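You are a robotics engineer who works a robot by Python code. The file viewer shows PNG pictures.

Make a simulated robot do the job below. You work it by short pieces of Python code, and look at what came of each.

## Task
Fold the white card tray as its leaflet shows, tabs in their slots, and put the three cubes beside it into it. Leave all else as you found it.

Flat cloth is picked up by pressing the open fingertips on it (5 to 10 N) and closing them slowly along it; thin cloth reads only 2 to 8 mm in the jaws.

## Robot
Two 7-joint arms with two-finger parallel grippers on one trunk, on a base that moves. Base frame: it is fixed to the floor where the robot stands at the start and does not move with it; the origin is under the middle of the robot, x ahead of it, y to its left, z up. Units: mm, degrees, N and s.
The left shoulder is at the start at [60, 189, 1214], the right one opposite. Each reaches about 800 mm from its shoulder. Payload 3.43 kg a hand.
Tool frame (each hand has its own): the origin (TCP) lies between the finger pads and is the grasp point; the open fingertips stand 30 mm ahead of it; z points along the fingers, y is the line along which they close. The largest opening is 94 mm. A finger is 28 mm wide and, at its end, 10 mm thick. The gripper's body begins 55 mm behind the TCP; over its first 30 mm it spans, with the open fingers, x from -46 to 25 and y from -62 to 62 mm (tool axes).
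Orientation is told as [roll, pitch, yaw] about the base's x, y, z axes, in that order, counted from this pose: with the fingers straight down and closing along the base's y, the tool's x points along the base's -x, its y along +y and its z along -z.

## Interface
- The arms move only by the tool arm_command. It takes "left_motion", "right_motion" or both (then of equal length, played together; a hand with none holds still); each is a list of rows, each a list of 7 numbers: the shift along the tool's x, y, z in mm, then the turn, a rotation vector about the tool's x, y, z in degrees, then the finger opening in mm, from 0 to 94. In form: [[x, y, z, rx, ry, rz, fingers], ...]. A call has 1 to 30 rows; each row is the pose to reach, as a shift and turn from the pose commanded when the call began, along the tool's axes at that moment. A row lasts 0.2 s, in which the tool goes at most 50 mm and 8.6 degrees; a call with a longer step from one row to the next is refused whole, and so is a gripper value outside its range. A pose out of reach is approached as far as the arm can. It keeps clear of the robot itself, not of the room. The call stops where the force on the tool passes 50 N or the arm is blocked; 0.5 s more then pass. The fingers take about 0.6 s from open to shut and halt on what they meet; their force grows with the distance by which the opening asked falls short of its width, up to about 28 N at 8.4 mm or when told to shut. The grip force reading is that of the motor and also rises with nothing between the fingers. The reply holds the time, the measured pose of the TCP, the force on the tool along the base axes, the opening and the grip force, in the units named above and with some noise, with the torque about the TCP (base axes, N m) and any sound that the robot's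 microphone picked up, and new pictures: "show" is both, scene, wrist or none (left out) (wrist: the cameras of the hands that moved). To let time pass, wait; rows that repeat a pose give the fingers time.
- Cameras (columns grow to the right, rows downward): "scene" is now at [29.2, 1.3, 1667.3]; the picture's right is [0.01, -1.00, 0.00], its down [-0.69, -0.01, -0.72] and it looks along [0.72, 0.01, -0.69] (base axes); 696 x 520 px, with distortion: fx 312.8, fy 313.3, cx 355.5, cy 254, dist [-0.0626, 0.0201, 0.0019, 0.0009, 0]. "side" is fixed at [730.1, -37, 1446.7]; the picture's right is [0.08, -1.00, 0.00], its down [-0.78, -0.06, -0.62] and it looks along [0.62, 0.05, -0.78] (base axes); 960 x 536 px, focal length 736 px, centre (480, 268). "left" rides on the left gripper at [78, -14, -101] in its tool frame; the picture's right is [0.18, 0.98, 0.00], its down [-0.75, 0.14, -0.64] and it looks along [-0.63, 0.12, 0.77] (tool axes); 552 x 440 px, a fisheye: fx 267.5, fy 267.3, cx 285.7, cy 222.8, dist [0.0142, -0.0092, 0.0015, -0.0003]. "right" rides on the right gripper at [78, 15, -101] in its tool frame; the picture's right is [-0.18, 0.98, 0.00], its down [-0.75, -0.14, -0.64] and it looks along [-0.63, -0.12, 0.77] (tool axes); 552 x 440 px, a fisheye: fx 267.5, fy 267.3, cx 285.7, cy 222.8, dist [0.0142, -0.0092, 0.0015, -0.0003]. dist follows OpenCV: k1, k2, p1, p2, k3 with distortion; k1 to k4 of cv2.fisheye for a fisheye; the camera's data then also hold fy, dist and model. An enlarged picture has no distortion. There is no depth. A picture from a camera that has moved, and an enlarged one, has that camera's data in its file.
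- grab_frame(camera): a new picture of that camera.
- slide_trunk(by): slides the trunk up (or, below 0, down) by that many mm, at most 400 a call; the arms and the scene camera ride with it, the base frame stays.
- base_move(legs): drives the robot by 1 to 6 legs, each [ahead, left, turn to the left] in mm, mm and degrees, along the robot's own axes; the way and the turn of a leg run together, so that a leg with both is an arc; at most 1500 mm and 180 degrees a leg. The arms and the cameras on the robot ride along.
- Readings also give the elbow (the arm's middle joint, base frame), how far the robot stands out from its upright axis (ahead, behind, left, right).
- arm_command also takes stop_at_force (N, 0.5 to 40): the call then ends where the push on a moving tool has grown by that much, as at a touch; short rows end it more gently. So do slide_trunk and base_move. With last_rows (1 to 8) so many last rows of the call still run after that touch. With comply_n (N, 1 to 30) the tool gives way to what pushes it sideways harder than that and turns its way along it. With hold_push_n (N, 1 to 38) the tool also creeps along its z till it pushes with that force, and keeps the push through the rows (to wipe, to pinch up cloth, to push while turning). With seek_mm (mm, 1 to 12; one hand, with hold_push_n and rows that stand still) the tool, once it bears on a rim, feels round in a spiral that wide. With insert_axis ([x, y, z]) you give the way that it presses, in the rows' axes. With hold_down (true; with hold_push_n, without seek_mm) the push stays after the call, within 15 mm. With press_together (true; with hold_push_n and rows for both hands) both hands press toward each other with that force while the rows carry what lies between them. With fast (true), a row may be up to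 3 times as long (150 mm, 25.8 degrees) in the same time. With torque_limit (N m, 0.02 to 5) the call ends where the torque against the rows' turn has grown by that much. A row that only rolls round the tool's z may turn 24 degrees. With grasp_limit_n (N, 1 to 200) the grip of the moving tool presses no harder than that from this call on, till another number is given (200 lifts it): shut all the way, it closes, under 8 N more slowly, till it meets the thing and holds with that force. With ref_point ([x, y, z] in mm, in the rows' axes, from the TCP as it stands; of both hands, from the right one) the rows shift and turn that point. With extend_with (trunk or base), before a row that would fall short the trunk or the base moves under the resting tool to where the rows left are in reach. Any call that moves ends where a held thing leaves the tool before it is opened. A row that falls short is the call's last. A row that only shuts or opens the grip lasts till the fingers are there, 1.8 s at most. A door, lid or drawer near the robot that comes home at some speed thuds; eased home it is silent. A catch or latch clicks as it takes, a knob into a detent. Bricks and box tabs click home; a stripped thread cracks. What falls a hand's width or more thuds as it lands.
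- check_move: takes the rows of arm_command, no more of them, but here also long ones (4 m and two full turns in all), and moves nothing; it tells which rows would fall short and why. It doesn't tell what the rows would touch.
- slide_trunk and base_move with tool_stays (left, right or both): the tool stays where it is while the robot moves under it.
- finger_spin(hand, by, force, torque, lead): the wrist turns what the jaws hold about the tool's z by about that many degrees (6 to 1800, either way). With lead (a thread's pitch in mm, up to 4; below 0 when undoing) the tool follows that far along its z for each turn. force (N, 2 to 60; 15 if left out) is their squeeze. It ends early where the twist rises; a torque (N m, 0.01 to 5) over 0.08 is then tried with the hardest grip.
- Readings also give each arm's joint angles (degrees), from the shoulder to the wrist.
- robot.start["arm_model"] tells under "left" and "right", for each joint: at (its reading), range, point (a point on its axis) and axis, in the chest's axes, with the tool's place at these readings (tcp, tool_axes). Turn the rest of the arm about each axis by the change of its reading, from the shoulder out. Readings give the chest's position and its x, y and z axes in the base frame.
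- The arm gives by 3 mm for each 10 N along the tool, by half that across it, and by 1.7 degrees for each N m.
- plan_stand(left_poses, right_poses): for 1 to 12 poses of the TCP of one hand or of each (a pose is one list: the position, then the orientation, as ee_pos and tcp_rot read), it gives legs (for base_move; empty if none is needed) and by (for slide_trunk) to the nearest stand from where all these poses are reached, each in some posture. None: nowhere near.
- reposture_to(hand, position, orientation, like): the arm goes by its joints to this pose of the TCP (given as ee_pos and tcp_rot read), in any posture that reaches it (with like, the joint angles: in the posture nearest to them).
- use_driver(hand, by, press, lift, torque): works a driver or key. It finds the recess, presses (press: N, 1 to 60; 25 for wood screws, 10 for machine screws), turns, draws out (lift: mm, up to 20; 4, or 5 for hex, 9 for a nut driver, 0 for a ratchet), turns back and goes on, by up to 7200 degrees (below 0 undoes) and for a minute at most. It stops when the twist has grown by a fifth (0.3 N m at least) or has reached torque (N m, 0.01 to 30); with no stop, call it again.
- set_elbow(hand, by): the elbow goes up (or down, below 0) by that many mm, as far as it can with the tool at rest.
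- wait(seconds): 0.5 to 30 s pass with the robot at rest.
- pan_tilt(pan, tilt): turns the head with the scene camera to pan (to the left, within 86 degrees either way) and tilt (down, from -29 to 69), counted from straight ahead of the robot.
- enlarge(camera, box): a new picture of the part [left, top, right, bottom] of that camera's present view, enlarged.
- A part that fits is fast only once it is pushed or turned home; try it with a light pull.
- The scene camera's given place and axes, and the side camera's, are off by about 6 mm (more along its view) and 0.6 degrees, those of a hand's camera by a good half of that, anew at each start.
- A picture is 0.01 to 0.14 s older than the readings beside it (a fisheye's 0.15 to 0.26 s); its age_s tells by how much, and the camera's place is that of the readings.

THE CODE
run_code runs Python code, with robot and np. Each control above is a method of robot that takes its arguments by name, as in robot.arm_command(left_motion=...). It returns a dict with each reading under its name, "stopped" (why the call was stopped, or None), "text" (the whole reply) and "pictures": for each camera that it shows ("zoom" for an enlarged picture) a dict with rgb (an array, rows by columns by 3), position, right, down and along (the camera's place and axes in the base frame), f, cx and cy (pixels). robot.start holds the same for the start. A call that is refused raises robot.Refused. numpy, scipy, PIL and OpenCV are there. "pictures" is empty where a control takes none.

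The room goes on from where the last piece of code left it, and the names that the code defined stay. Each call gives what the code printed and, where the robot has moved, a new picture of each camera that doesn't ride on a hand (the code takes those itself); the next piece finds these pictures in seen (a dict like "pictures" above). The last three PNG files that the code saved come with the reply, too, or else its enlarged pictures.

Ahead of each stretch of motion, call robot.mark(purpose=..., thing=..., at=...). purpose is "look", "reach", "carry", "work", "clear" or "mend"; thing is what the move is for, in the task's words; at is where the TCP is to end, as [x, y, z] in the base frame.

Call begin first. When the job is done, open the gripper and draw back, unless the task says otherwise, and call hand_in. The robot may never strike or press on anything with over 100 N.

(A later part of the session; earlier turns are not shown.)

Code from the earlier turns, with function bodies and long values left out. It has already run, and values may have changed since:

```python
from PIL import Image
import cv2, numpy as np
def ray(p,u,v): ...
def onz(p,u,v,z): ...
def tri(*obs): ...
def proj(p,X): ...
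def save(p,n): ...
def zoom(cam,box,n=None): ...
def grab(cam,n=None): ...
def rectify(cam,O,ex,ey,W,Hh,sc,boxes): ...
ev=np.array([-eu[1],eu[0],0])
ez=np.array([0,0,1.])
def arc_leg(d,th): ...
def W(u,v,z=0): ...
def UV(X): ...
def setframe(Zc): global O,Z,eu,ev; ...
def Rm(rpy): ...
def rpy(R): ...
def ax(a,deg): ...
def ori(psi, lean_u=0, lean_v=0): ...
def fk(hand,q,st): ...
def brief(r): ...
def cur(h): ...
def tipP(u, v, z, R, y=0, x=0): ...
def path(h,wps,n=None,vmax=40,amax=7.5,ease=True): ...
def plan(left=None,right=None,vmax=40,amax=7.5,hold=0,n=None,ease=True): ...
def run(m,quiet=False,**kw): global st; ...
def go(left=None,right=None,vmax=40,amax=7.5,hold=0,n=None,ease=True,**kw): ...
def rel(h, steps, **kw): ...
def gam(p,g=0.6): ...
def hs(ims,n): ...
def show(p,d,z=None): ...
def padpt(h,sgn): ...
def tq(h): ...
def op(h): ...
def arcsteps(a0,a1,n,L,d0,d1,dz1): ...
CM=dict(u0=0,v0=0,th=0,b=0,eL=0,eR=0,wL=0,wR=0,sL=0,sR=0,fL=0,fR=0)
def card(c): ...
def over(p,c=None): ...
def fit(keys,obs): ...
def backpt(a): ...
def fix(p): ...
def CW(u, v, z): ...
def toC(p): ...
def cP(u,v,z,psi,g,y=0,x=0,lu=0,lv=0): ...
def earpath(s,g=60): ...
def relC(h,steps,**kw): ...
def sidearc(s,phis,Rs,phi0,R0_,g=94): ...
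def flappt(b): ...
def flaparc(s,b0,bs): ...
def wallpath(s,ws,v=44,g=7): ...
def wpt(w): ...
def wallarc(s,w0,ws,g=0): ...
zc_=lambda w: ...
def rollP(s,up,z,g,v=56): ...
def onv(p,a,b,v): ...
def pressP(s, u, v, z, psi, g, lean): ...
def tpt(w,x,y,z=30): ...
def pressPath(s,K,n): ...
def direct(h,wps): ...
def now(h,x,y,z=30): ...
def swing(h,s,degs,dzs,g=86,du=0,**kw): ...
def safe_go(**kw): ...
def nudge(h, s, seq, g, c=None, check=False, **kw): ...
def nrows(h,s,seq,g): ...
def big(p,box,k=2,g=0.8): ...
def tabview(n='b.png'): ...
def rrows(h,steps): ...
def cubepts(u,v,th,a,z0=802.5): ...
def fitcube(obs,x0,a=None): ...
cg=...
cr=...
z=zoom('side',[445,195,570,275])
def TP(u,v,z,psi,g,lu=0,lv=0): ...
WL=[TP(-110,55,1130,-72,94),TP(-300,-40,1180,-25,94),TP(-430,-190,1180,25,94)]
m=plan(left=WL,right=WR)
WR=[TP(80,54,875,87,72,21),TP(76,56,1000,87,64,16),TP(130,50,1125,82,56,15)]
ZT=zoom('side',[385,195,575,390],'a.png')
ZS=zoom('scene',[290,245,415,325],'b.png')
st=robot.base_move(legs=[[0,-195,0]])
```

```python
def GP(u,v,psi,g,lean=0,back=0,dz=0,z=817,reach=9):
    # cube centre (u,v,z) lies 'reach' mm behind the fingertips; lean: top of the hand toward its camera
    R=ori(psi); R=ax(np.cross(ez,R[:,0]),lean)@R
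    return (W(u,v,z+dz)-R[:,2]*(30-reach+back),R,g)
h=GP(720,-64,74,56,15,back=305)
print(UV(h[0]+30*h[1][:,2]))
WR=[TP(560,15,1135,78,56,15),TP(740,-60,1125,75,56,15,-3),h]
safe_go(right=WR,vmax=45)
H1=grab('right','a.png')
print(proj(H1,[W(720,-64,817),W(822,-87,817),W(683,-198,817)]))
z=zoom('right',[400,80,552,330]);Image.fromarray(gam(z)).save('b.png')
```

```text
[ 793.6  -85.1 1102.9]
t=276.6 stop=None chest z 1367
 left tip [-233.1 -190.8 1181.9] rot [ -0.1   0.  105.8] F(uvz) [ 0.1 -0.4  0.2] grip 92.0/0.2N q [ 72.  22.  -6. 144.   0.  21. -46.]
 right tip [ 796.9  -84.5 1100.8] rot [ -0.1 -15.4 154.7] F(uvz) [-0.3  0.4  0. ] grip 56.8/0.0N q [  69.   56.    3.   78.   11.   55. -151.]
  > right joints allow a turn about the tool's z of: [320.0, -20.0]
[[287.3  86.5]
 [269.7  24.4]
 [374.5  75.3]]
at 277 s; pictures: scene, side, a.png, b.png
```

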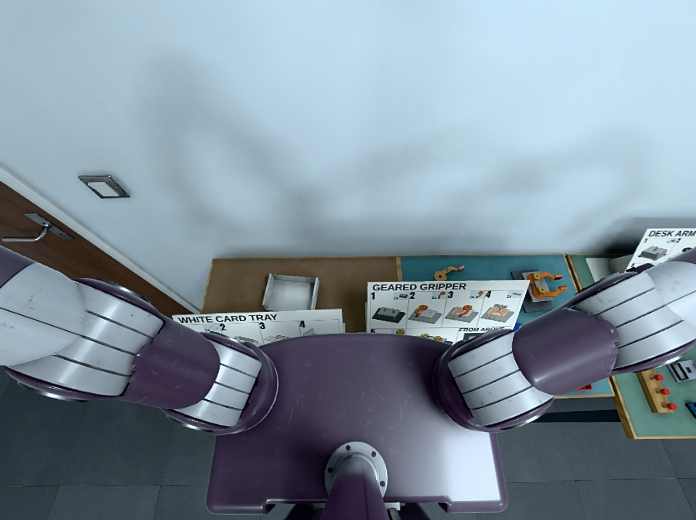

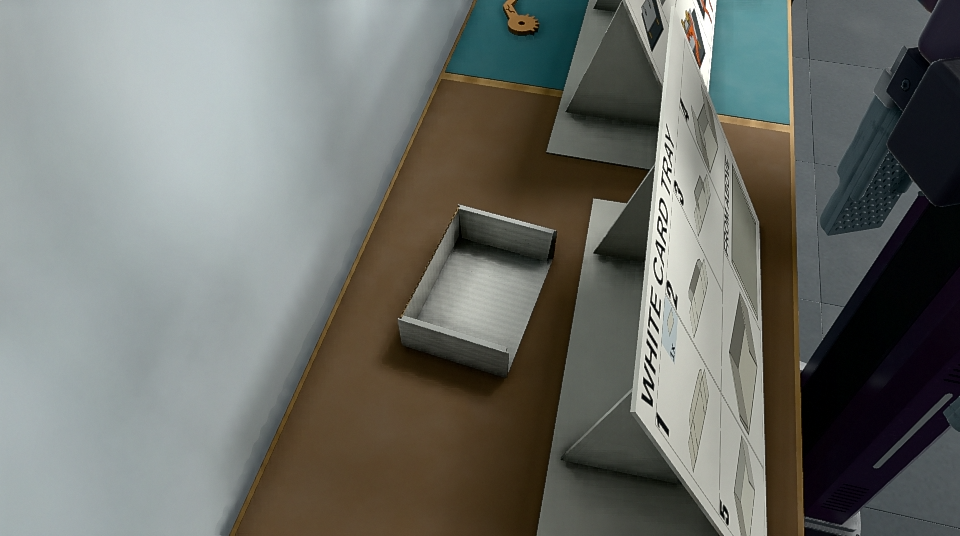

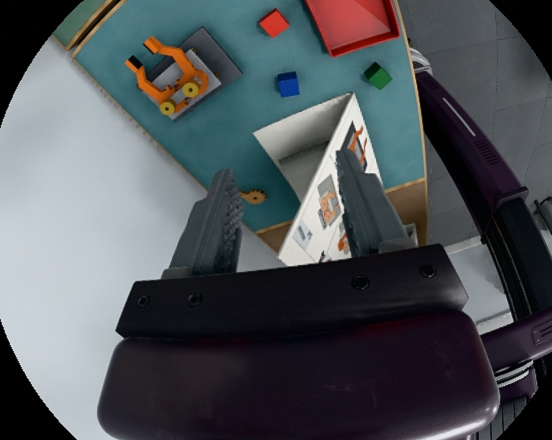

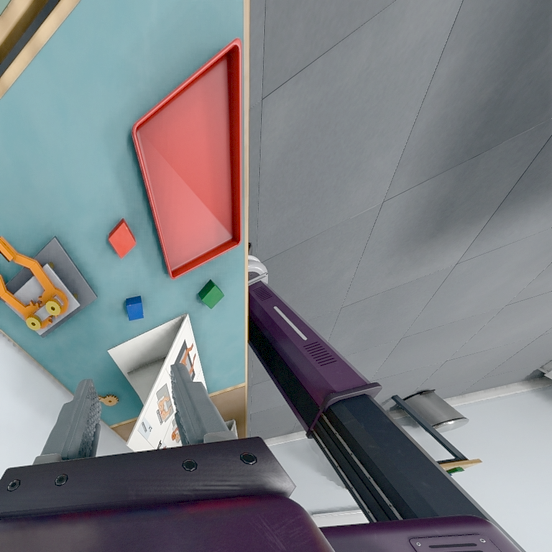

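```python
def onu(p,x,y,u):
    o,d=ray(p,x,y);o_=UV(o);d_=UV(o+d)-o_;return o_+d_*(u-o_[0])/d_[0]
print('chest bottom',onu(H1,490,335,410),onu(H1,550,306,410))
print('leaflet end',UV(onz(H1,253,133,804)),UV(onz(H1,353,92,804)),'fixture corner',UV(onz(H1,242,73,808)))
Hb=zoom('right',[264,60,312,108],'a.png');Hr=zoom('right',[250,0,298,48],'b.png');Hg=zoom('right',[354,52,402,100],'c.png')
```

```text
chest bottom [ 410.  -269.3 1186.3] [ 410.  -401.4 1180.6]
leaflet end [658.6  34.  804. ] [ 658.8 -156.7  804. ] fixture corner [771.1 -12.4 808. ]
at 277 s; pictures: a.png, b.png, c.png
```

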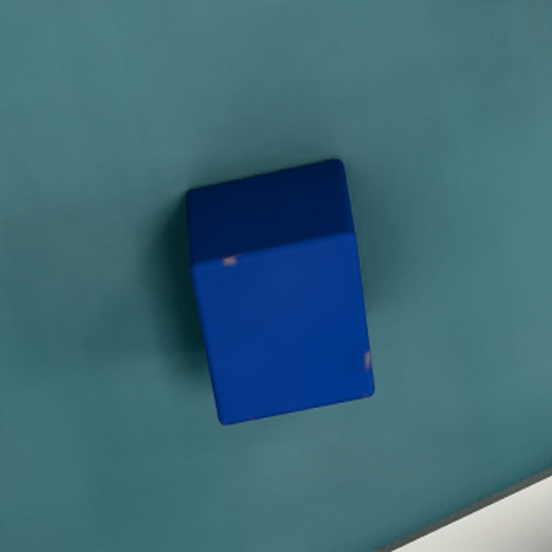

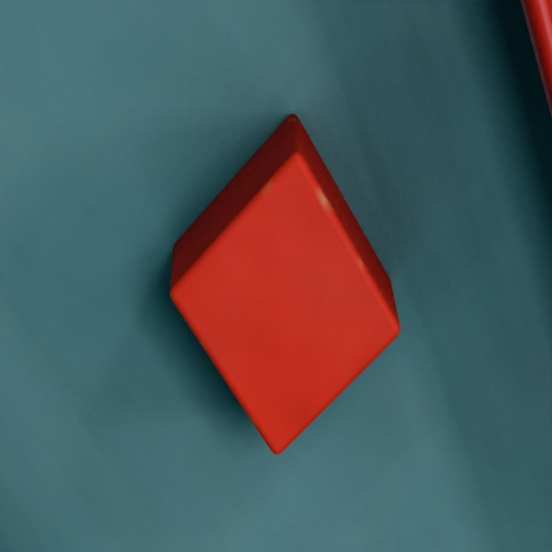

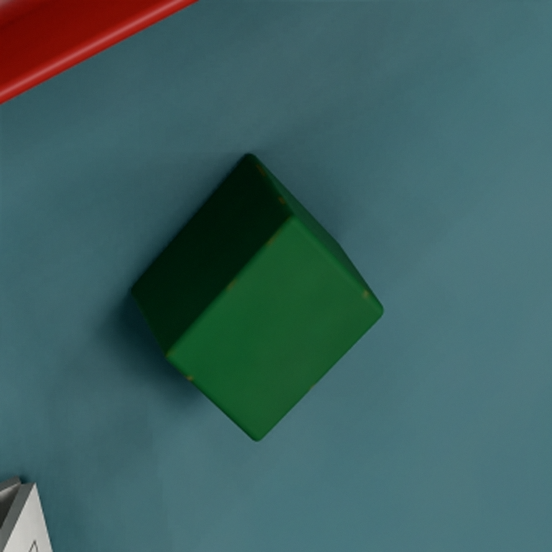

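```python
cb=fitcube([(Hb,0,(220,426)),(Hb,1,(191,266)),(Hb,2,(355,232)),(Hb,3,(376,395)),(Hb,5,(186,189)),(Hb,6,(344,157))],[720,-64,-16,29])
cr2=fitcube([(Hr,0,(169,293)),(Hr,1,(298,150)),(Hr,2,(401,329)),(Hr,3,(276,456)),(Hr,5,(293,112)),(Hr,4,(173,246))],cr)
cg2=fitcube([(Hg,0,(165,357)),(Hg,1,(294,213)),(Hg,2,(385,311)),(Hg,3,(257,443)),(Hg,4,(130,290)),(Hg,5,(250,151))],cg)
psb=90+cb[2]
gb=GP(cb[0],cb[1],psb,56,13)
robot.mark(purpose='reach',thing='blue cube',at=[float(x) for x in gb[0]])
st=robot.slide_trunk(by=-80);brief(st)
safe_go(right=[GP(cb[0],cb[1],psb,56,13,back=55)],vmax=35)
H2=grab('right','a.png');q=proj(H2,W(cb[0],cb[1],817))[0]
Hb2=zoom('right',[float(x) for x in (q[0]-45,q[1]-45,q[0]+45,q[1]+45)])
def overcube(p,c):
    im=gam(p,0.8).copy();Q=proj(p,cubepts(*c))
    for a in ([0,1,2,3],[4,5,6,7]): cv2.polylines(im,[np.round(Q[a]*16).astype(np.int32)],True,(255,255,0),1,cv2.LINE_AA,4)
    return im
Image.fromarray(overcube(Hb2,cb)).save('b.png')
```

```text
[722.5 -67.7 -16.3  28.7] [ 1.2  0.   0.1 -0.3  0.1  0.3 -0.7  1.   0.4 -0.2 -1.  -0.8]
[821.5 -93.8 -78.7  28.5] [ 0.3 -0.3 -0.7  0.4 -0.2  1.   0.2 -0.8  0.7 -1.3 -0.2  1. ]
[ 680.1 -203.1  -61.2   28.5] [ 0.2 -0.8 -0.9  2.   0.8  0.9  1.1 -0.2 -0.7 -1.4 -0.6 -0.6]
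t=278.2 stop=None chest z 1287
 left tip [-233.6 -190.3 1102. ] rot [ -0.1   0.  105.8] F(uvz) [-0.9  0.4 -0.8] grip 92.0/0.1N q [ 72.  22.  -6. 143.   0.  21. -46.]
 right tip [ 797.8  -84.6 1021.3] rot [ -0.1 -15.3 154.7] F(uvz) [-0.7 -0.1  0.2] grip 56.8/0.0N q [  69.   57.    2.   79.   11.   55. -151.]
t=280.2 stop=None chest z 1287
 left tip [-233.8 -189.9 1101.5] rot [ -0.1   0.1 105.8] F(uvz) [0.4 0.5 0.1] grip 92.0/0.1N q [ 72.  22.  -6. 143.   0.  21. -46.]
 right tip [731.3 -72.4 859.9] rot [  0.1 -13.1 154. ] F(uvz) [-0.2 -0.  -0.1] grip 56.8/0.1N q [  64.   68.   13.   80.   18.   30. -154.]
  > right joints allow a turn about the tool's z of: [320.0, -20.0]
at 280 s; pictures: scene, side, a.png, b.png
```

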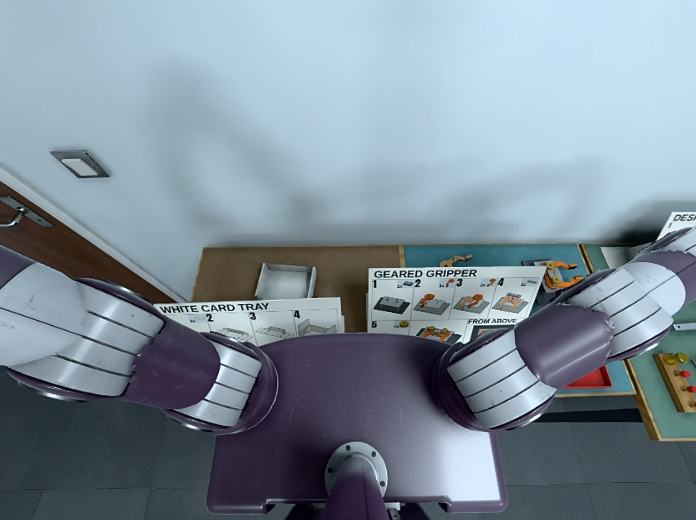

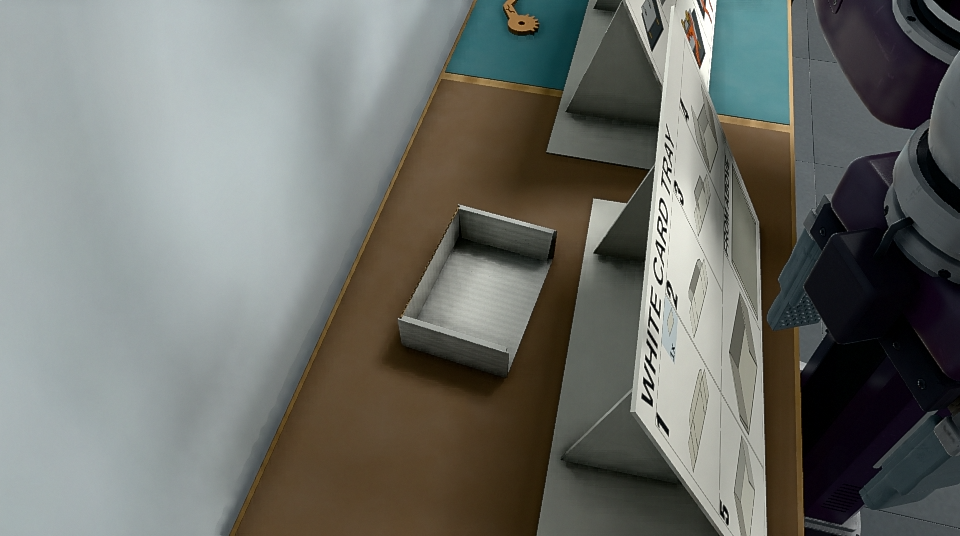

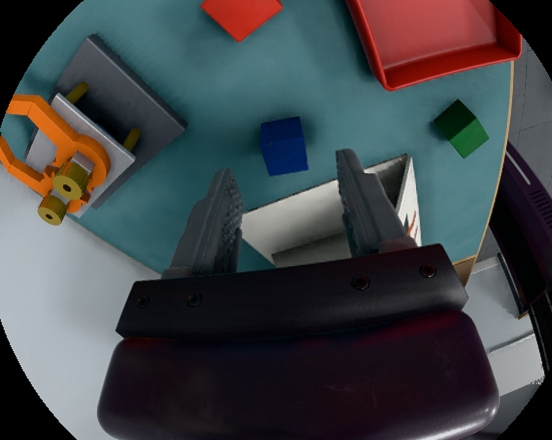

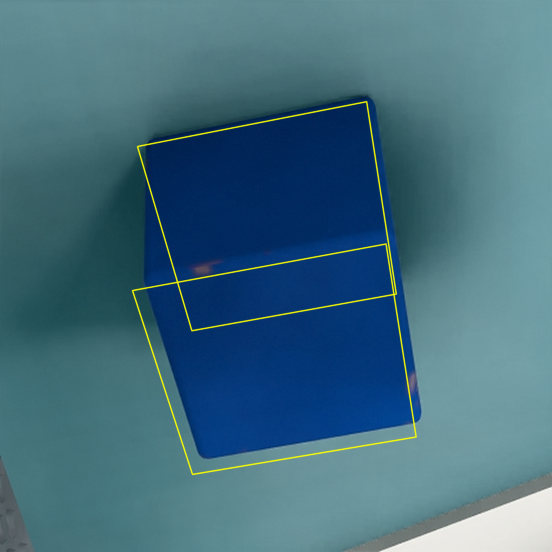

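```python
ub,vb=723.5,-69
safe_go(right=[GP(ub,vb,psb,50,13,dz=1.5)],vmax=18,quiet=True)
rel('right',[(0,0,0,15)],grasp_limit_n=16)
pg,Rg=cur('right');zg=pg[2]
assert 24<st['right_grip_width']<32
tb=CW(-42,60,0)
robot.mark(purpose='carry',thing='blue cube',at=[float(x) for x in GP(tb[0],tb[1],84,15,13)[0]])
WR=[GP(ub,vb,psb,15,13,back=60),GP(735,-85,psb,15,12,dz=230),GP(660,-60,76,15,12,dz=315),GP(400,20,80,15,13,dz=325),GP(150,60,84,15,13,dz=305)]
m=plan(right=WR,vmax=39);print(len(m['right_motion']),robot.check_move(**m)['text'])
c=grab('right','a.png')
```

```text
t=283.6 stop=None chest z 1287
 left tip [-233.9 -190.6 1100.1] rot [ -0.1   0.  105.8] F(uvz) [ 0.2 -0.4 -0.9] grip 92.0/0.1N q [ 72.  22.  -6. 143.   0.  21. -46.]
 right tip [721.6 -65.6 811.6] rot [  0.1 -12.8 154. ] F(uvz) [1.  0.5 3. ] grip 28.2/16.7N q [  63.   76.   14.   74.   19.   27. -154.]
  > left_mean force: [-0.07, 0.01, -0.01]
  > right_mean force: [0.11, -0.21, 0.86]
  > right joints allow a turn about the tool's z of: [320.0, -20.0]
29 every row is in reach
at 284 s; pictures: scene, side, a.png
```

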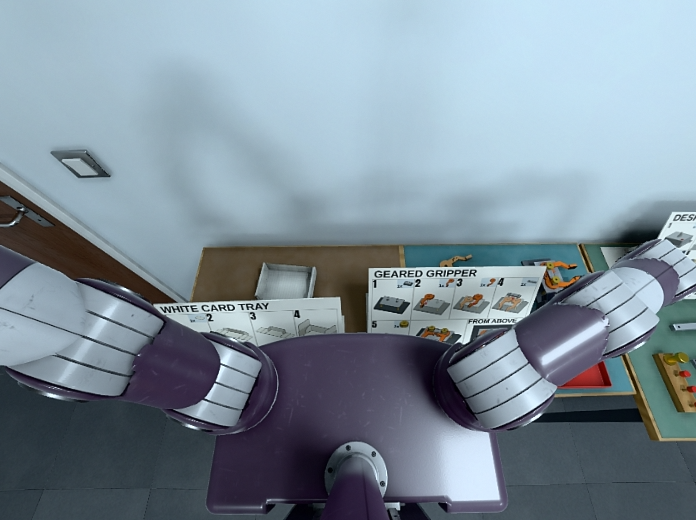

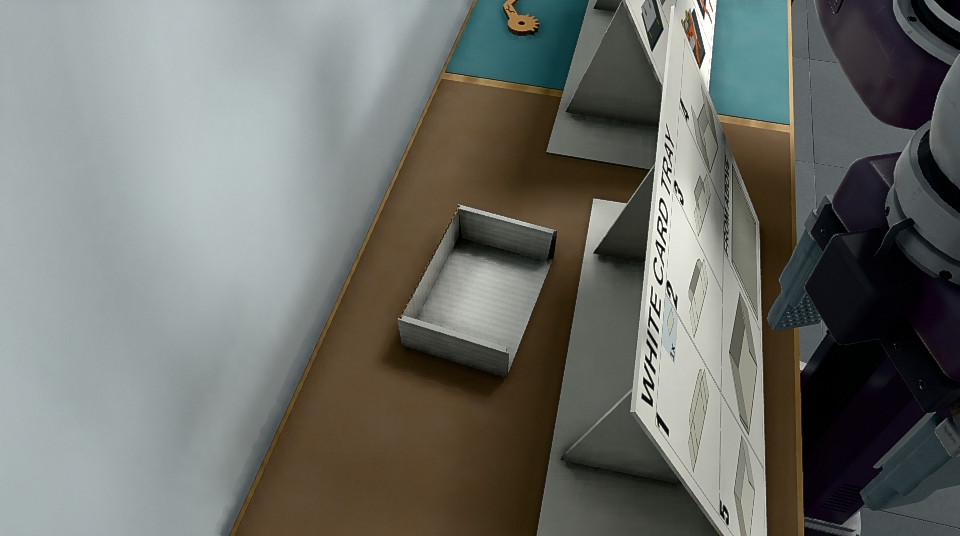

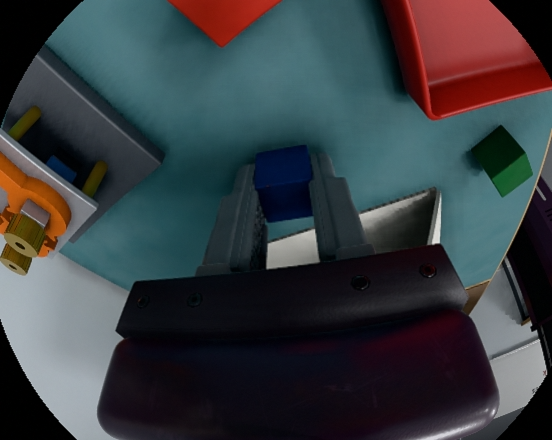

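```python
def clear_arm(h='right'):
    P,_=fk(h,st[h+'_joint angles'],st);P=np.array([UV(x) for x in P])
    S_=np.vstack([np.linspace(P[i],P[i+1],20) for i in range(1,7)])
    out=[]
    for a,b in (((-260,-92,1062),(175,-88,1062)),((238,0,1062),(660,0,1062))):
        L=np.linspace(a,b,90);out.append(round(float(np.min(np.linalg.norm(S_[:,None]-L[None],axis=2)))))
    return out
safe_go(right=WR,vmax=39,quiet=True)
safe_go(right=[GP(20,63,84,15,13,dz=250),GP(tb[0]+8,tb[1],84,15,13,dz=130),GP(tb[0],tb[1],84,15,13,dz=60)],vmax=36)
print(clear_arm(),tb)
c=grab('right');Image.fromarray(over(c)).save('a.png')
z=zoom('side',[370,150,590,400],'b.png')
```

```text
t=293.8 stop=None chest z 1288
 left tip [-234.  -190.9 1100. ] rot [ -0.2   0.1 105.8] F(uvz) [ 0.4 -0.2  0.1] grip 92.0/0.1N q [ 72.  22.  -5. 143.   0.  20. -46.]
 right tip [-46.3  62.  867.3] rot [ -0.1 -12.9 164.8] F(uvz) [ 0.  -0.2 -0.1] grip 28.2/16.7N q [-50.  81.   5.  57.  16.  27. -48.]
  > right joints allow a turn about the tool's z of: [220.0, -120.0]
[144, 220] (np.float64(-45.51967713613235), np.float64(63.70818298108331), 0)
at 294 s; pictures: scene, side, a.png, b.png
```

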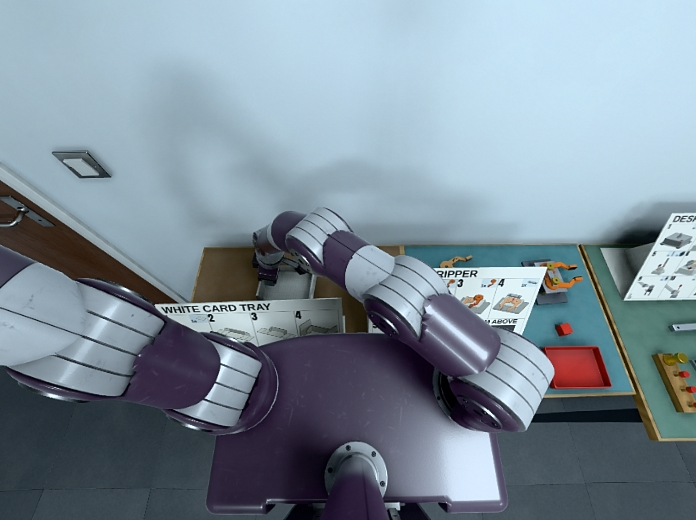

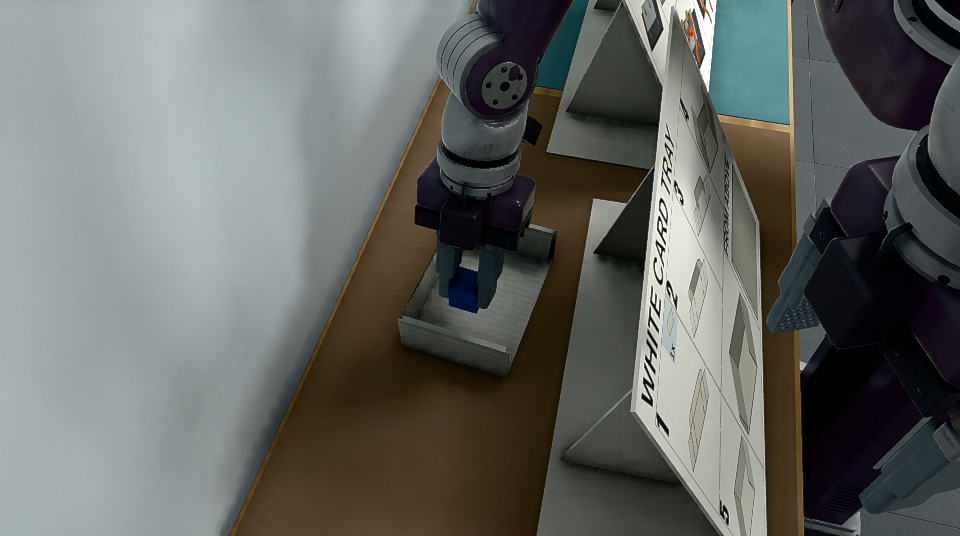

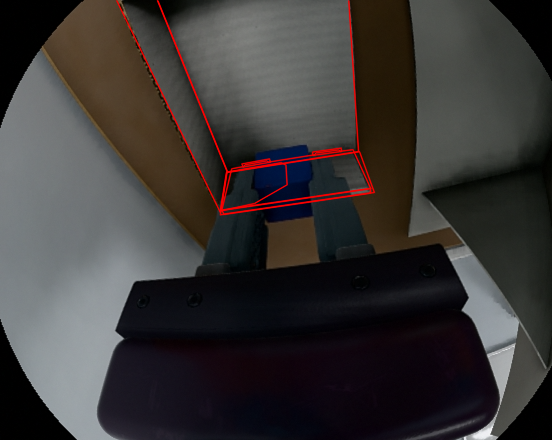

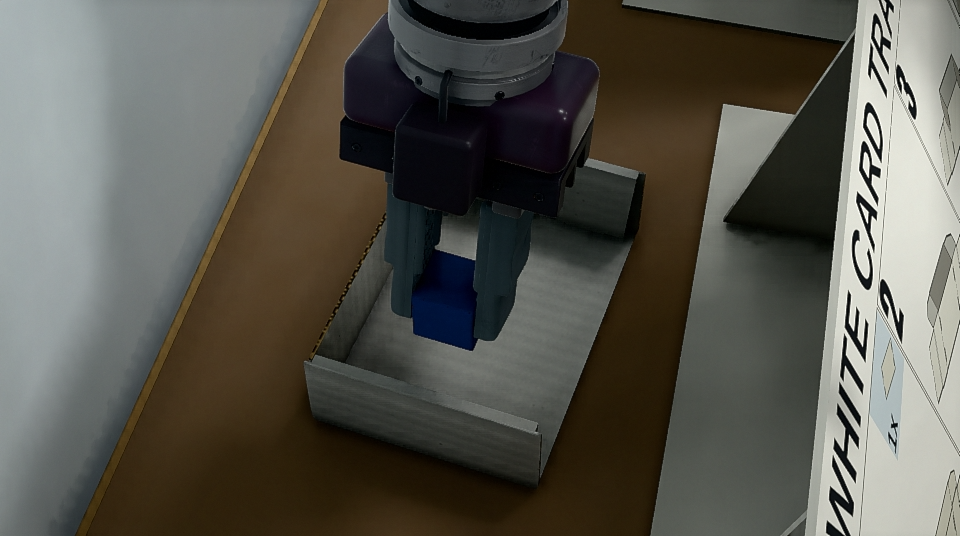

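```python
def setdown(u,v,psi,lean,name):
    safe_go(right=[GP(u,v,psi,15,lean,dz=10)],vmax=20,quiet=True)
    r=rel('right',[(0,0,-1.5*i,15) for i in range(1,9)],stop_at_force=3)
    assert r['stopped'] and 'force' in r['stopped']
    robot.mark(purpose='clear',thing=name,at=[float(x) for x in cur('right')[0]+[0,0,60]])
    rel('right',[(0,0,0,36),(0,0,0,46)],quiet=True)
setdown(tb[0],tb[1],84,13,'blue cube')
ur,vr,psr=822.3,-94.5,11.3
WR=[GP(tb[0]+3,tb[1],84,46,13,dz=60),GP(tb[0]+14,tb[1],82,48,11,dz=150),GP(30,60,76,52,8,dz=265),GP(150,45,66,54,4,dz=315),GP(400,0,45,54,0,dz=325)]
m=plan(right=WR,vmax=39);print(len(m['right_motion']),robot.check_move(**m)['text'])
z=zoom('side',[370,150,590,400],'b.png');c=grab('right','a.png');brief(st)
```

```text
t=296.7 stop=stopped in row 5 (right hand): the force on the tool changed by as much as was asked; the commanded pose now lies on the row's line, as far along as the tool got chest z 1288
 left tip [-234.  -190.9 1099.9] rot [ -0.2   0.1 105.8] F(uvz) [-0.3 -0.2 -0.2] grip 92.0/0.1N q [ 72.  22.  -5. 143.   0.  20. -46.]
 right tip [-47.8  65.6 813.9] rot [  0.2 -13.1 164.1] F(uvz) [ 0.2 -0.7  0.9] grip 28.2/16.4N q [-49.  93.   2.  45.  16.  30. -48.]
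  > right joints allow a turn about the tool's z of: [220.0, -120.0]
  > stopped in row 5 (right hand): the force on the tool changed by as much as was asked; the commanded pose now lies on the row's line, as far along as the tool got
23 every row is in reach
t=297.5 stop=None chest z 1288
 left tip [-234.  -190.9 1100. ] rot [ -0.2   0.1 105.8] F(uvz) [ 0.7 -0.8  0.3] grip 92.0/0.1N q [ 72.  22.  -5. 143.   0.  20. -46.]
 right tip [-47.9  65.6 813.9] rot [ -0.2 -13.1 164.3] F(uvz) [-0.1  0.2 -0.4] grip 46.4/0.1N q [-49.  93.   2.  45.  15.  29. -47.]
  > left_mean force: [-0.14, -0.11, 0.02]
  > right_mean force: [0.06, 0.01, 0.07]
  > right joints allow a turn about the tool's z of: [220.0, -120.0]
at 298 s; pictures: scene, side, b.png, a.png
```

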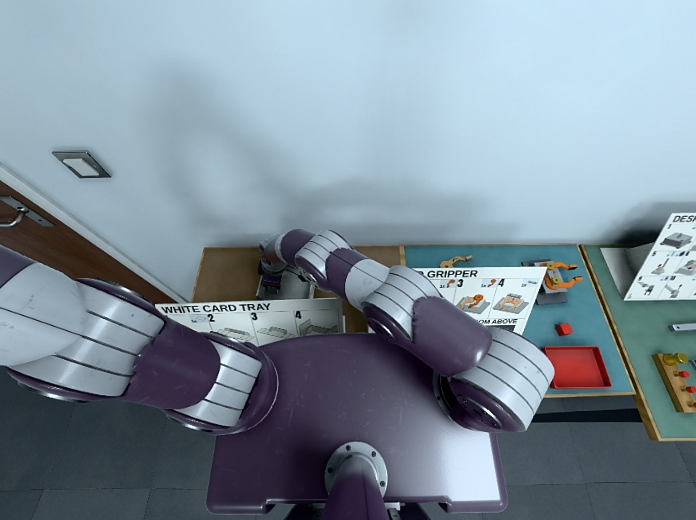

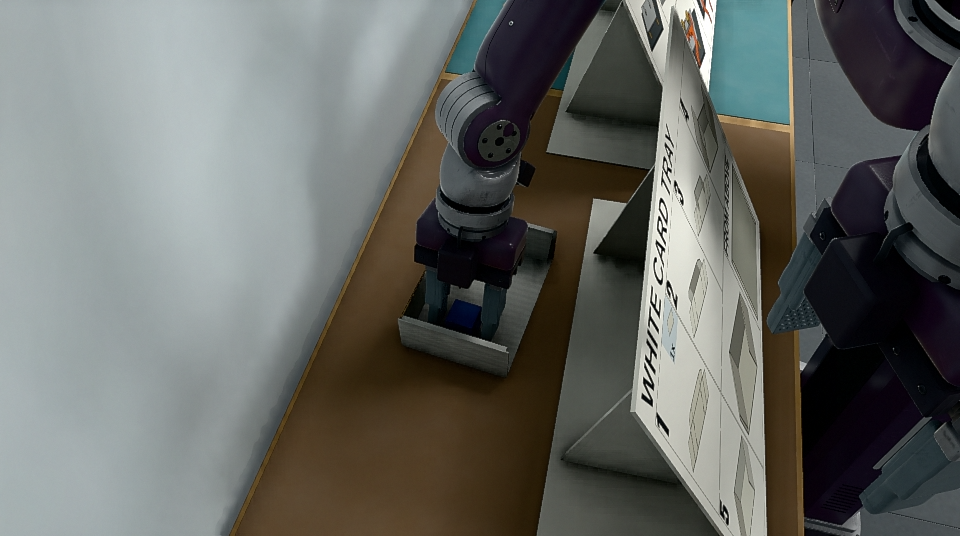

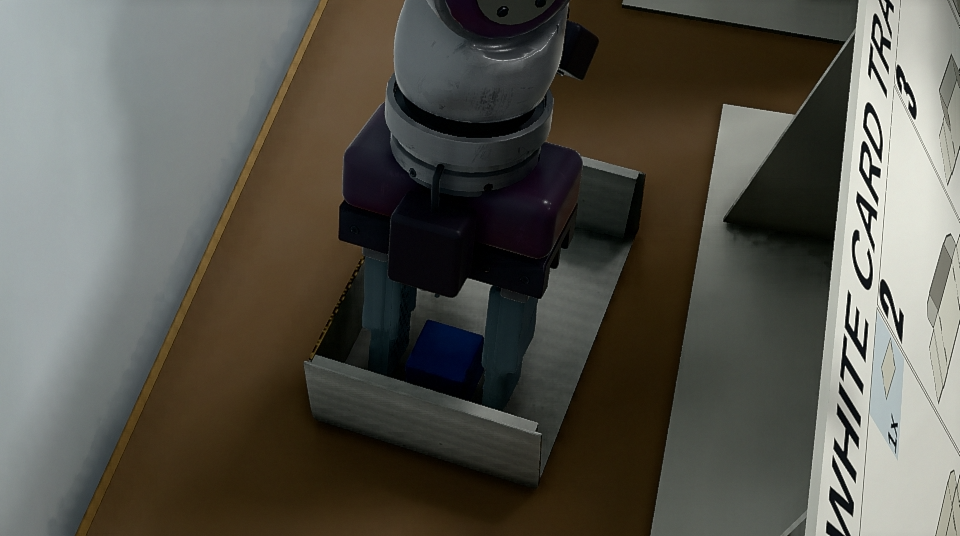

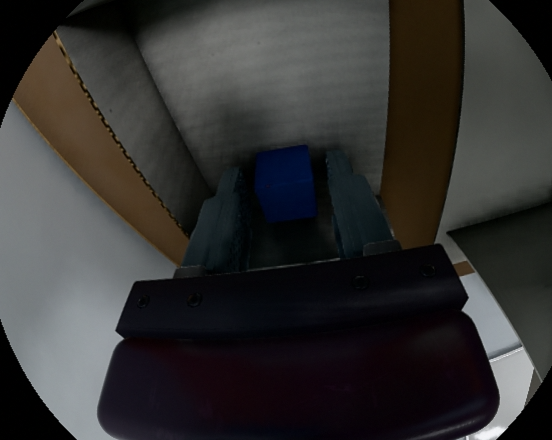

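```python
robot.mark(purpose='reach',thing='red cube',at=[float(x) for x in GP(ur,vr,psr,50,0,dz=1.5)[0]])
safe_go(right=WR,vmax=39,quiet=True)
safe_go(right=[GP(670,-70,22,54,0,dz=315),GP(795,-91,13,54,0,dz=215),GP(ur,vr,psr,54,0,dz=55)],vmax=39)
H3=grab('right','a.png');q=proj(H3,W(ur,vr,817))[0]
Hr2=zoom('right',[float(x) for x in (q[0]-45,q[1]-45,q[0]+45,q[1]+45)])
Image.fromarray(overcube(Hr2,[ur,vr,psr,28.5])).save('b.png')
```

```text
t=307.4 stop=None chest z 1289
 left tip [-232.3 -190.  1101.1] rot [ -0.1   0.  105.8] F(uvz) [-0.  -0.4  0.2] grip 92.0/0.1N q [ 72.  22.  -5. 143.   0.  20. -46.]
 right tip [822.6 -95.9 861.7] rot [ 0.   0.  91.8] F(uvz) [ 0.6 -0.4 -1.3] grip 52.3/0.1N q [ 67.  69.  16.  68.  -0.  27. -78.]
  > right joints allow a turn about the tool's z of: [250.0, -90.0]
at 307 s; pictures: scene, side, a.png, b.png
```

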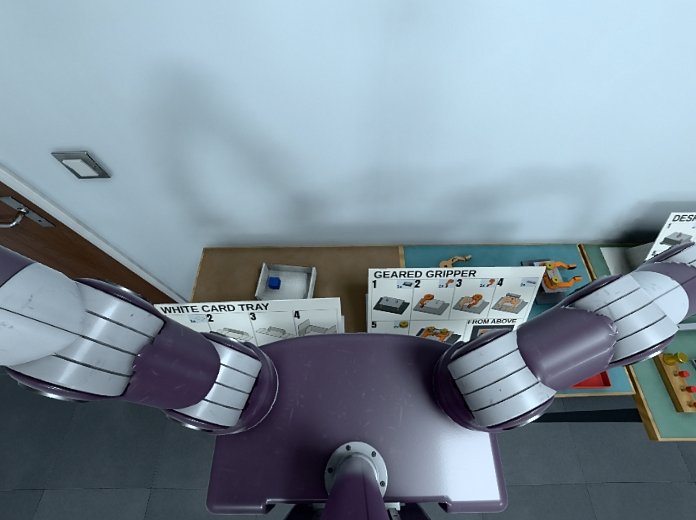

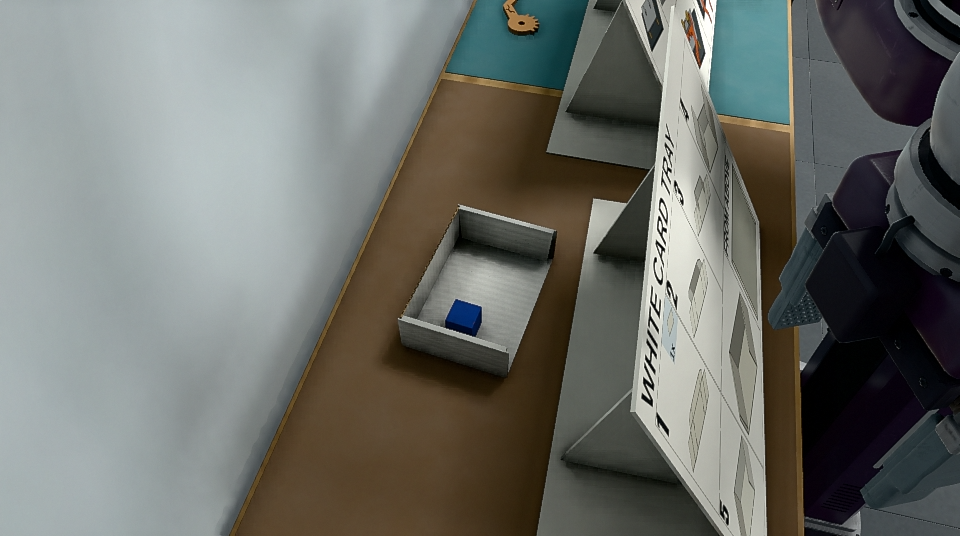

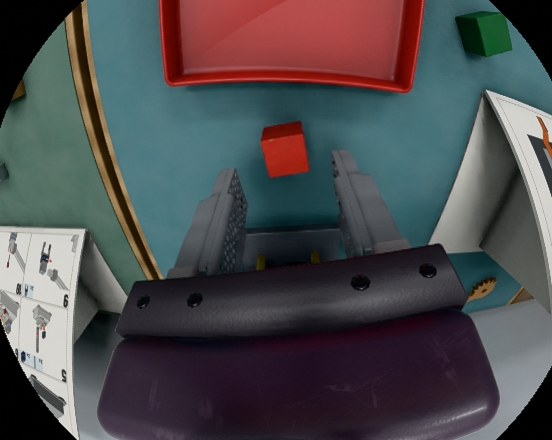

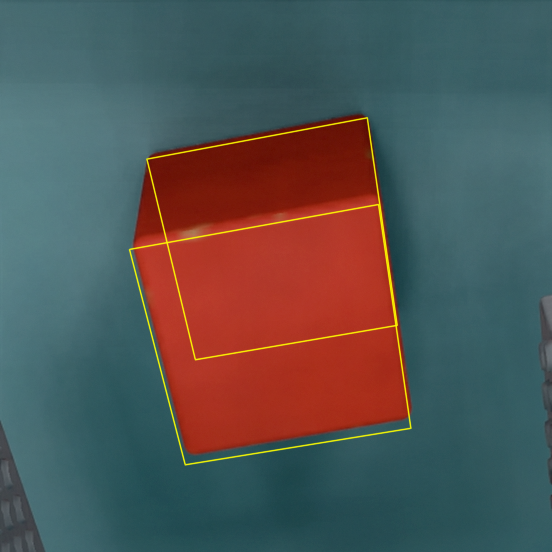

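```python
safe_go(right=[GP(ur,vr-0.7,psr,48,0,dz=1.5)],vmax=18,quiet=True)
rel('right',[(0,0,0,15)],grasp_limit_n=16)
assert 24<st['right_grip_width']<32
tr=CW(0,60,0)
robot.mark(purpose='carry',thing='red cube',at=[float(x) for x in GP(tr[0],tr[1],84,15,0,dz=4)[0]])
safe_go(right=[GP(ur,vr,psr,15,0,dz=55),GP(795,-91,14,15,0,dz=215),GP(670,-70,24,15,0,dz=315),GP(400,0,48,15,0,dz=325)],vmax=39,quiet=True)
assert 24<st['right_grip_width']<32
safe_go(right=[GP(160,45,70,15,0,dz=315),GP(45,58,80,15,0,dz=260),GP(tr[0]+6,tr[1],84,15,0,dz=130),GP(tr[0],tr[1],84,15,0,dz=55)],vmax=38)
print(clear_arm())
c=grab('right','a.png');z=zoom('side',[370,150,590,400],'b.png')
```

```text
t=311.0 stop=None chest z 1289
 left tip [-232.7 -190.1 1101. ] rot [ -0.1   0.  105.8] F(uvz) [ 0.9  0.1 -0.4] grip 92.0/0.1N q [ 72.  22.  -5. 143.   0.  20. -46.]
 right tip [821.9 -93.9 809.9] rot [ 0.2  0.1 91.8] F(uvz) [-0.7  0.3 -0.5] grip 28.4/16.1N q [ 67.  79.  15.  59.  -0.  27. -78.]
  > left_mean force: [-0.03, 0.2, 0.14]
  > right_mean force: [-0.03, 0.04, 0.12]
  > right joints allow a turn about the tool's z of: [250.0, -90.0]
t=322.0 stop=None chest z 1288
 left tip [-233.8 -190.8 1101.1] rot [ -0.2   0.1 105.8] F(uvz) [-0.8 -0.1 -0.7] grip 92.0/0.1N q [ 72.  22.  -5. 143.   0.  20. -46.]
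 right tip [ -2.4  55.2 865.2] rot [  0.3   0.  164.2] F(uvz) [-0.7  0.4 -0.1] grip 28.4/16.0N q [-50.  80.   8.  53.   0.  40. -34.]
  > right joints allow a turn about the tool's z of: [200.0, -140.0]
[144, 226]
at 322 s; pictures: scene, side, a.png, b.png
```

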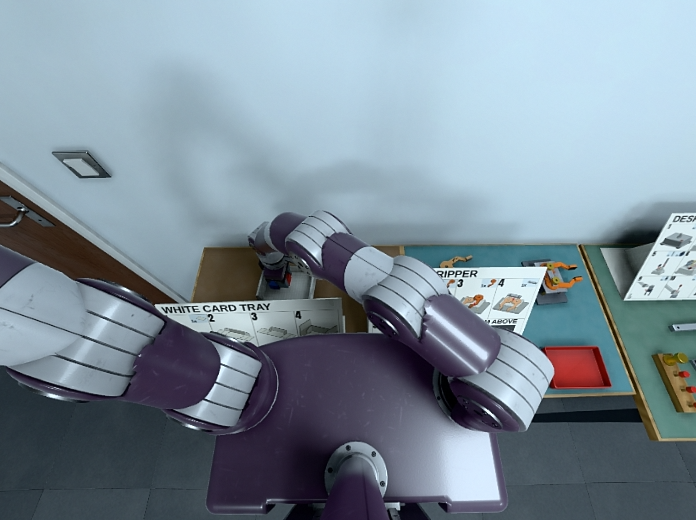

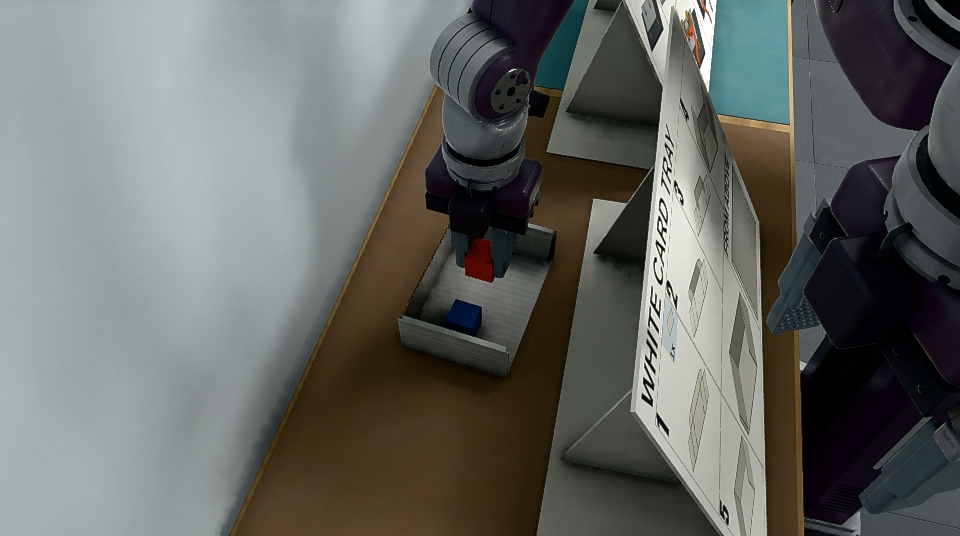

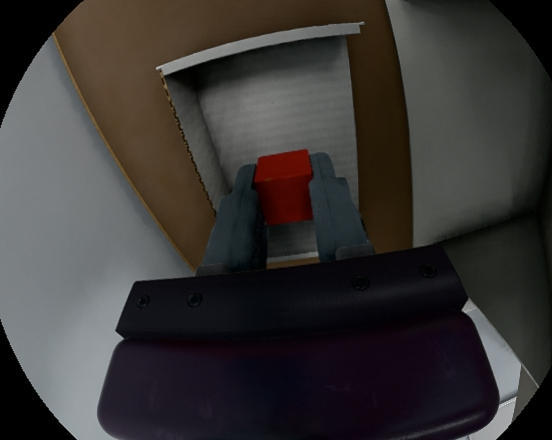

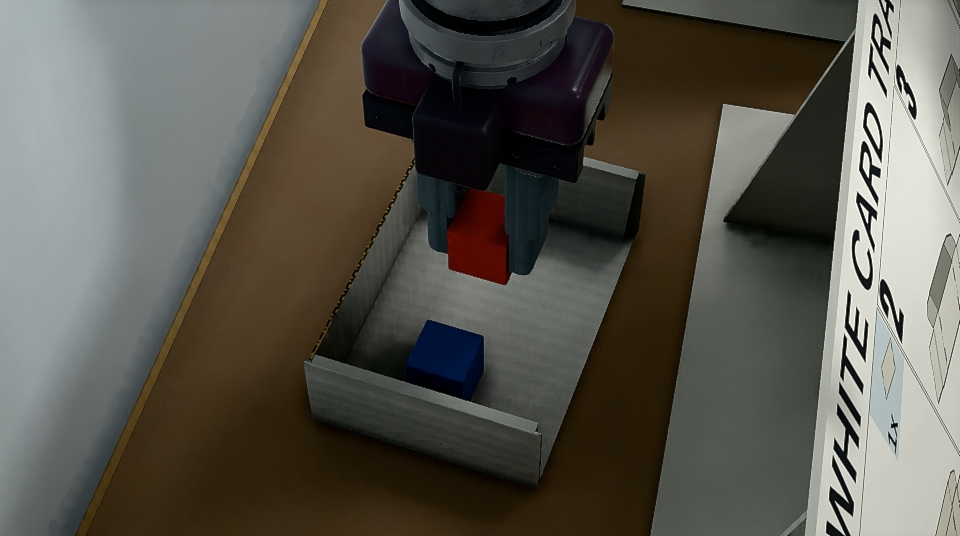

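```python
setdown(tr[0],tr[1]-2,84,0,'red cube')
ug,vg,psg=680.5,-204,28.8
robot.mark(purpose='reach',thing='green cube',at=[float(x) for x in GP(ug,vg,psg,48,0,dz=1.5)[0]])
t0=UV(cur('right')[0])
safe_go(right=[GP(t0[0]+1,t0[1],84,46,0,dz=60),GP(t0[0]+8,t0[1],83,48,0,dz=150),GP(50,56,79,50,0,dz=265),GP(160,45,72,50,0,dz=315),GP(400,0,56,50,0,dz=325)],vmax=39,quiet=True)
safe_go(right=[GP(610,-105,40,50,0,dz=305),GP(674,-192,31,50,0,dz=195),GP(ug,vg,psg,50,0,dz=55)],vmax=39)
H4=grab('right','a.png');q=proj(H4,W(ug,vg,817))[0]
Hg2=zoom('right',[float(x) for x in (q[0]-45,q[1]-45,q[0]+45,q[1]+45)])
Image.fromarray(overcube(Hg2,[ug,vg,psg,28.5])).save('b.png')
```

```text
t=324.7 stop=stopped in row 4 (right hand): the force on the tool changed by as much as was asked; the commanded pose now lies on the row's line, as far along as the tool got chest z 1288
 left tip [-234.  -190.8 1101.1] rot [ -0.2   0.1 105.8] F(uvz) [ 1.4 -0.6  1. ] grip 92.0/0.1N q [ 72.  22.  -5. 143.   0.  20. -46.]
 right tip [ -5.3  56.5 813.1] rot [ -0.1   0.1 164.8] F(uvz) [-0.1 -0.8  0.4] grip 28.4/16.3N q [-50.  93.   4.  41.  -0.  42. -34.]
  > right joints allow a turn about the tool's z of: [200.0, -140.0]
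  > stopped in row 4 (right hand): the force on the tool changed by as much as was asked; the commanded pose now lies on the row's line, as far along as the tool got
t=336.0 stop=None chest z 1289
 left tip [-234.1 -190.4 1101.6] rot [ -0.1   0.  105.8] F(uvz) [0.2 0.1 0.9] grip 92.0/0.0N q [ 72.  22.  -5. 143.   0.  20. -46.]
 right tip [ 680.1 -206.2  862.5] rot [  0.2  -0.3 109.3] F(uvz) [-0.7 -0.5  0. ] grip 49.5/0.1N q [  76.   39.   54.   86.   12.    1. -117.]
  > right joints allow a turn about the tool's z of: [360.0, -230.0]
at 336 s; pictures: scene, side, a.png, b.png
```

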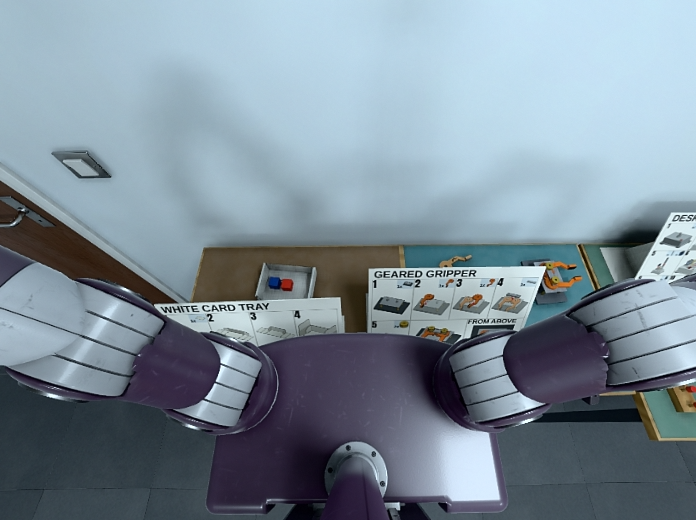

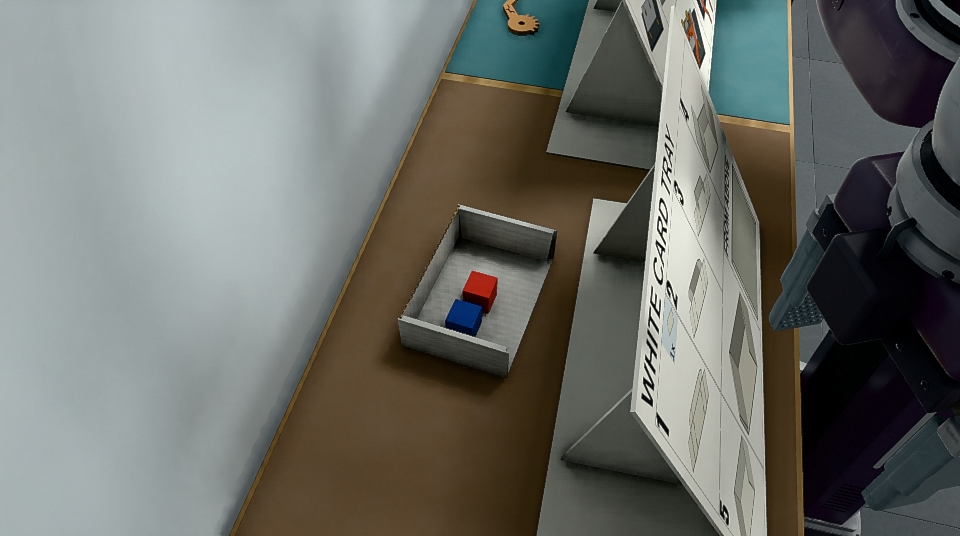

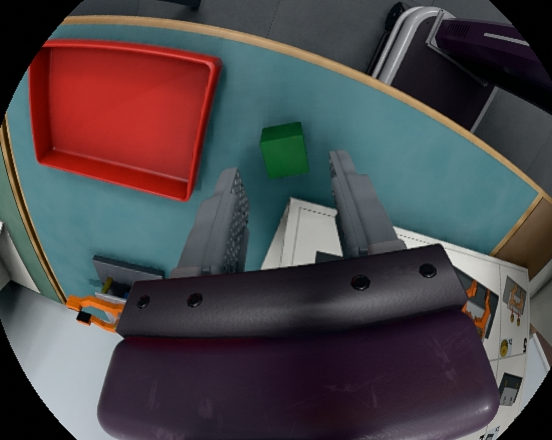

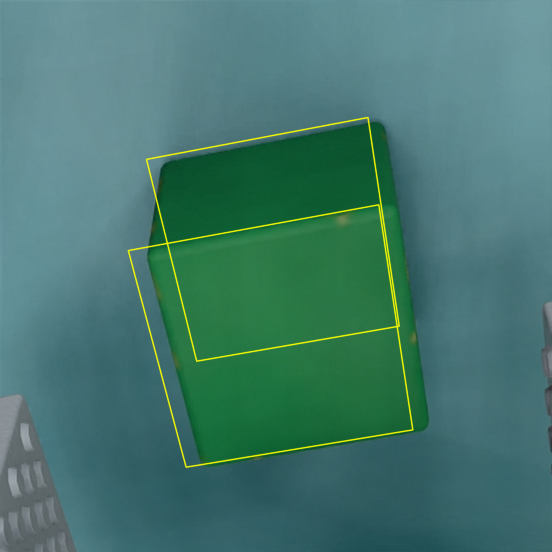

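```python
ug,vg=678.6,-204.3
safe_go(right=[GP(ug,vg,psg,46,0,dz=1.5)],vmax=18,quiet=True)
rel('right',[(0,0,0,15)],grasp_limit_n=16)
assert 24<st['right_grip_width']<32
tg=CW(41,58,0)
robot.mark(purpose='carry',thing='green cube',at=[float(x) for x in GP(tg[0],tg[1],84,15,0,dz=4)[0]])
safe_go(right=[GP(ug,vg,psg,15,0,dz=55),GP(672,-192,31,15,0,dz=195),GP(610,-105,40,15,0,dz=305),GP(400,0,56,15,0,dz=325)],vmax=39,quiet=True)
assert 24<st['right_grip_width']<32
safe_go(right=[GP(170,45,73,15,0,dz=315),GP(70,54,81,15,0,dz=260),GP(tg[0]+4,tg[1],84,15,0,dz=130),GP(tg[0],tg[1],84,15,0,dz=55)],vmax=38)
print(clear_arm())
c=grab('right','a.png');z=zoom('side',[370,150,590,400],'b.png')
```

```text
t=338.6 stop=None chest z 1289
 left tip [-234.3 -190.5 1101.5] rot [ -0.1   0.  105.8] F(uvz) [-0.8 -0.2  0.1] grip 92.0/0.1N q [ 72.  22.  -5. 143.   0.  20. -46.]
 right tip [ 676.3 -202.3  808.8] rot [  0.2  -0.3 109.3] F(uvz) [-0.2  0.6  2.2] grip 28.5/13.8N q [  76.   47.   61.   72.   12.    0. -116.]
  > left_mean force: [-0.35, 0.08, 0.1]
  > right_mean force: [0.06, 0.04, 0.35]
  > right joints allow a turn about the tool's z of: [360.0, -230.0]
t=348.7 stop=None chest z 1288
 left tip [-235.  -190.2 1099.9] rot [ -0.2   0.1 105.8] F(uvz) [-0.   0.3 -0.4] grip 92.0/0.0N q [ 72.  19.  -0. 141.   0.  21. -46.]
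 right tip [ 39.7  55.4 860.9] rot [ -0.1   0.4 164.2] F(uvz) [-0.3  0.1 -0.1] grip 28.5/16.6N q [-47.  70.  21.  56.  -0.  33. -36.]
  > right joints allow a turn about the tool's z of: [200.0, -130.0]
[142, 199]
at 349 s; pictures: scene, side, a.png, b.png
```

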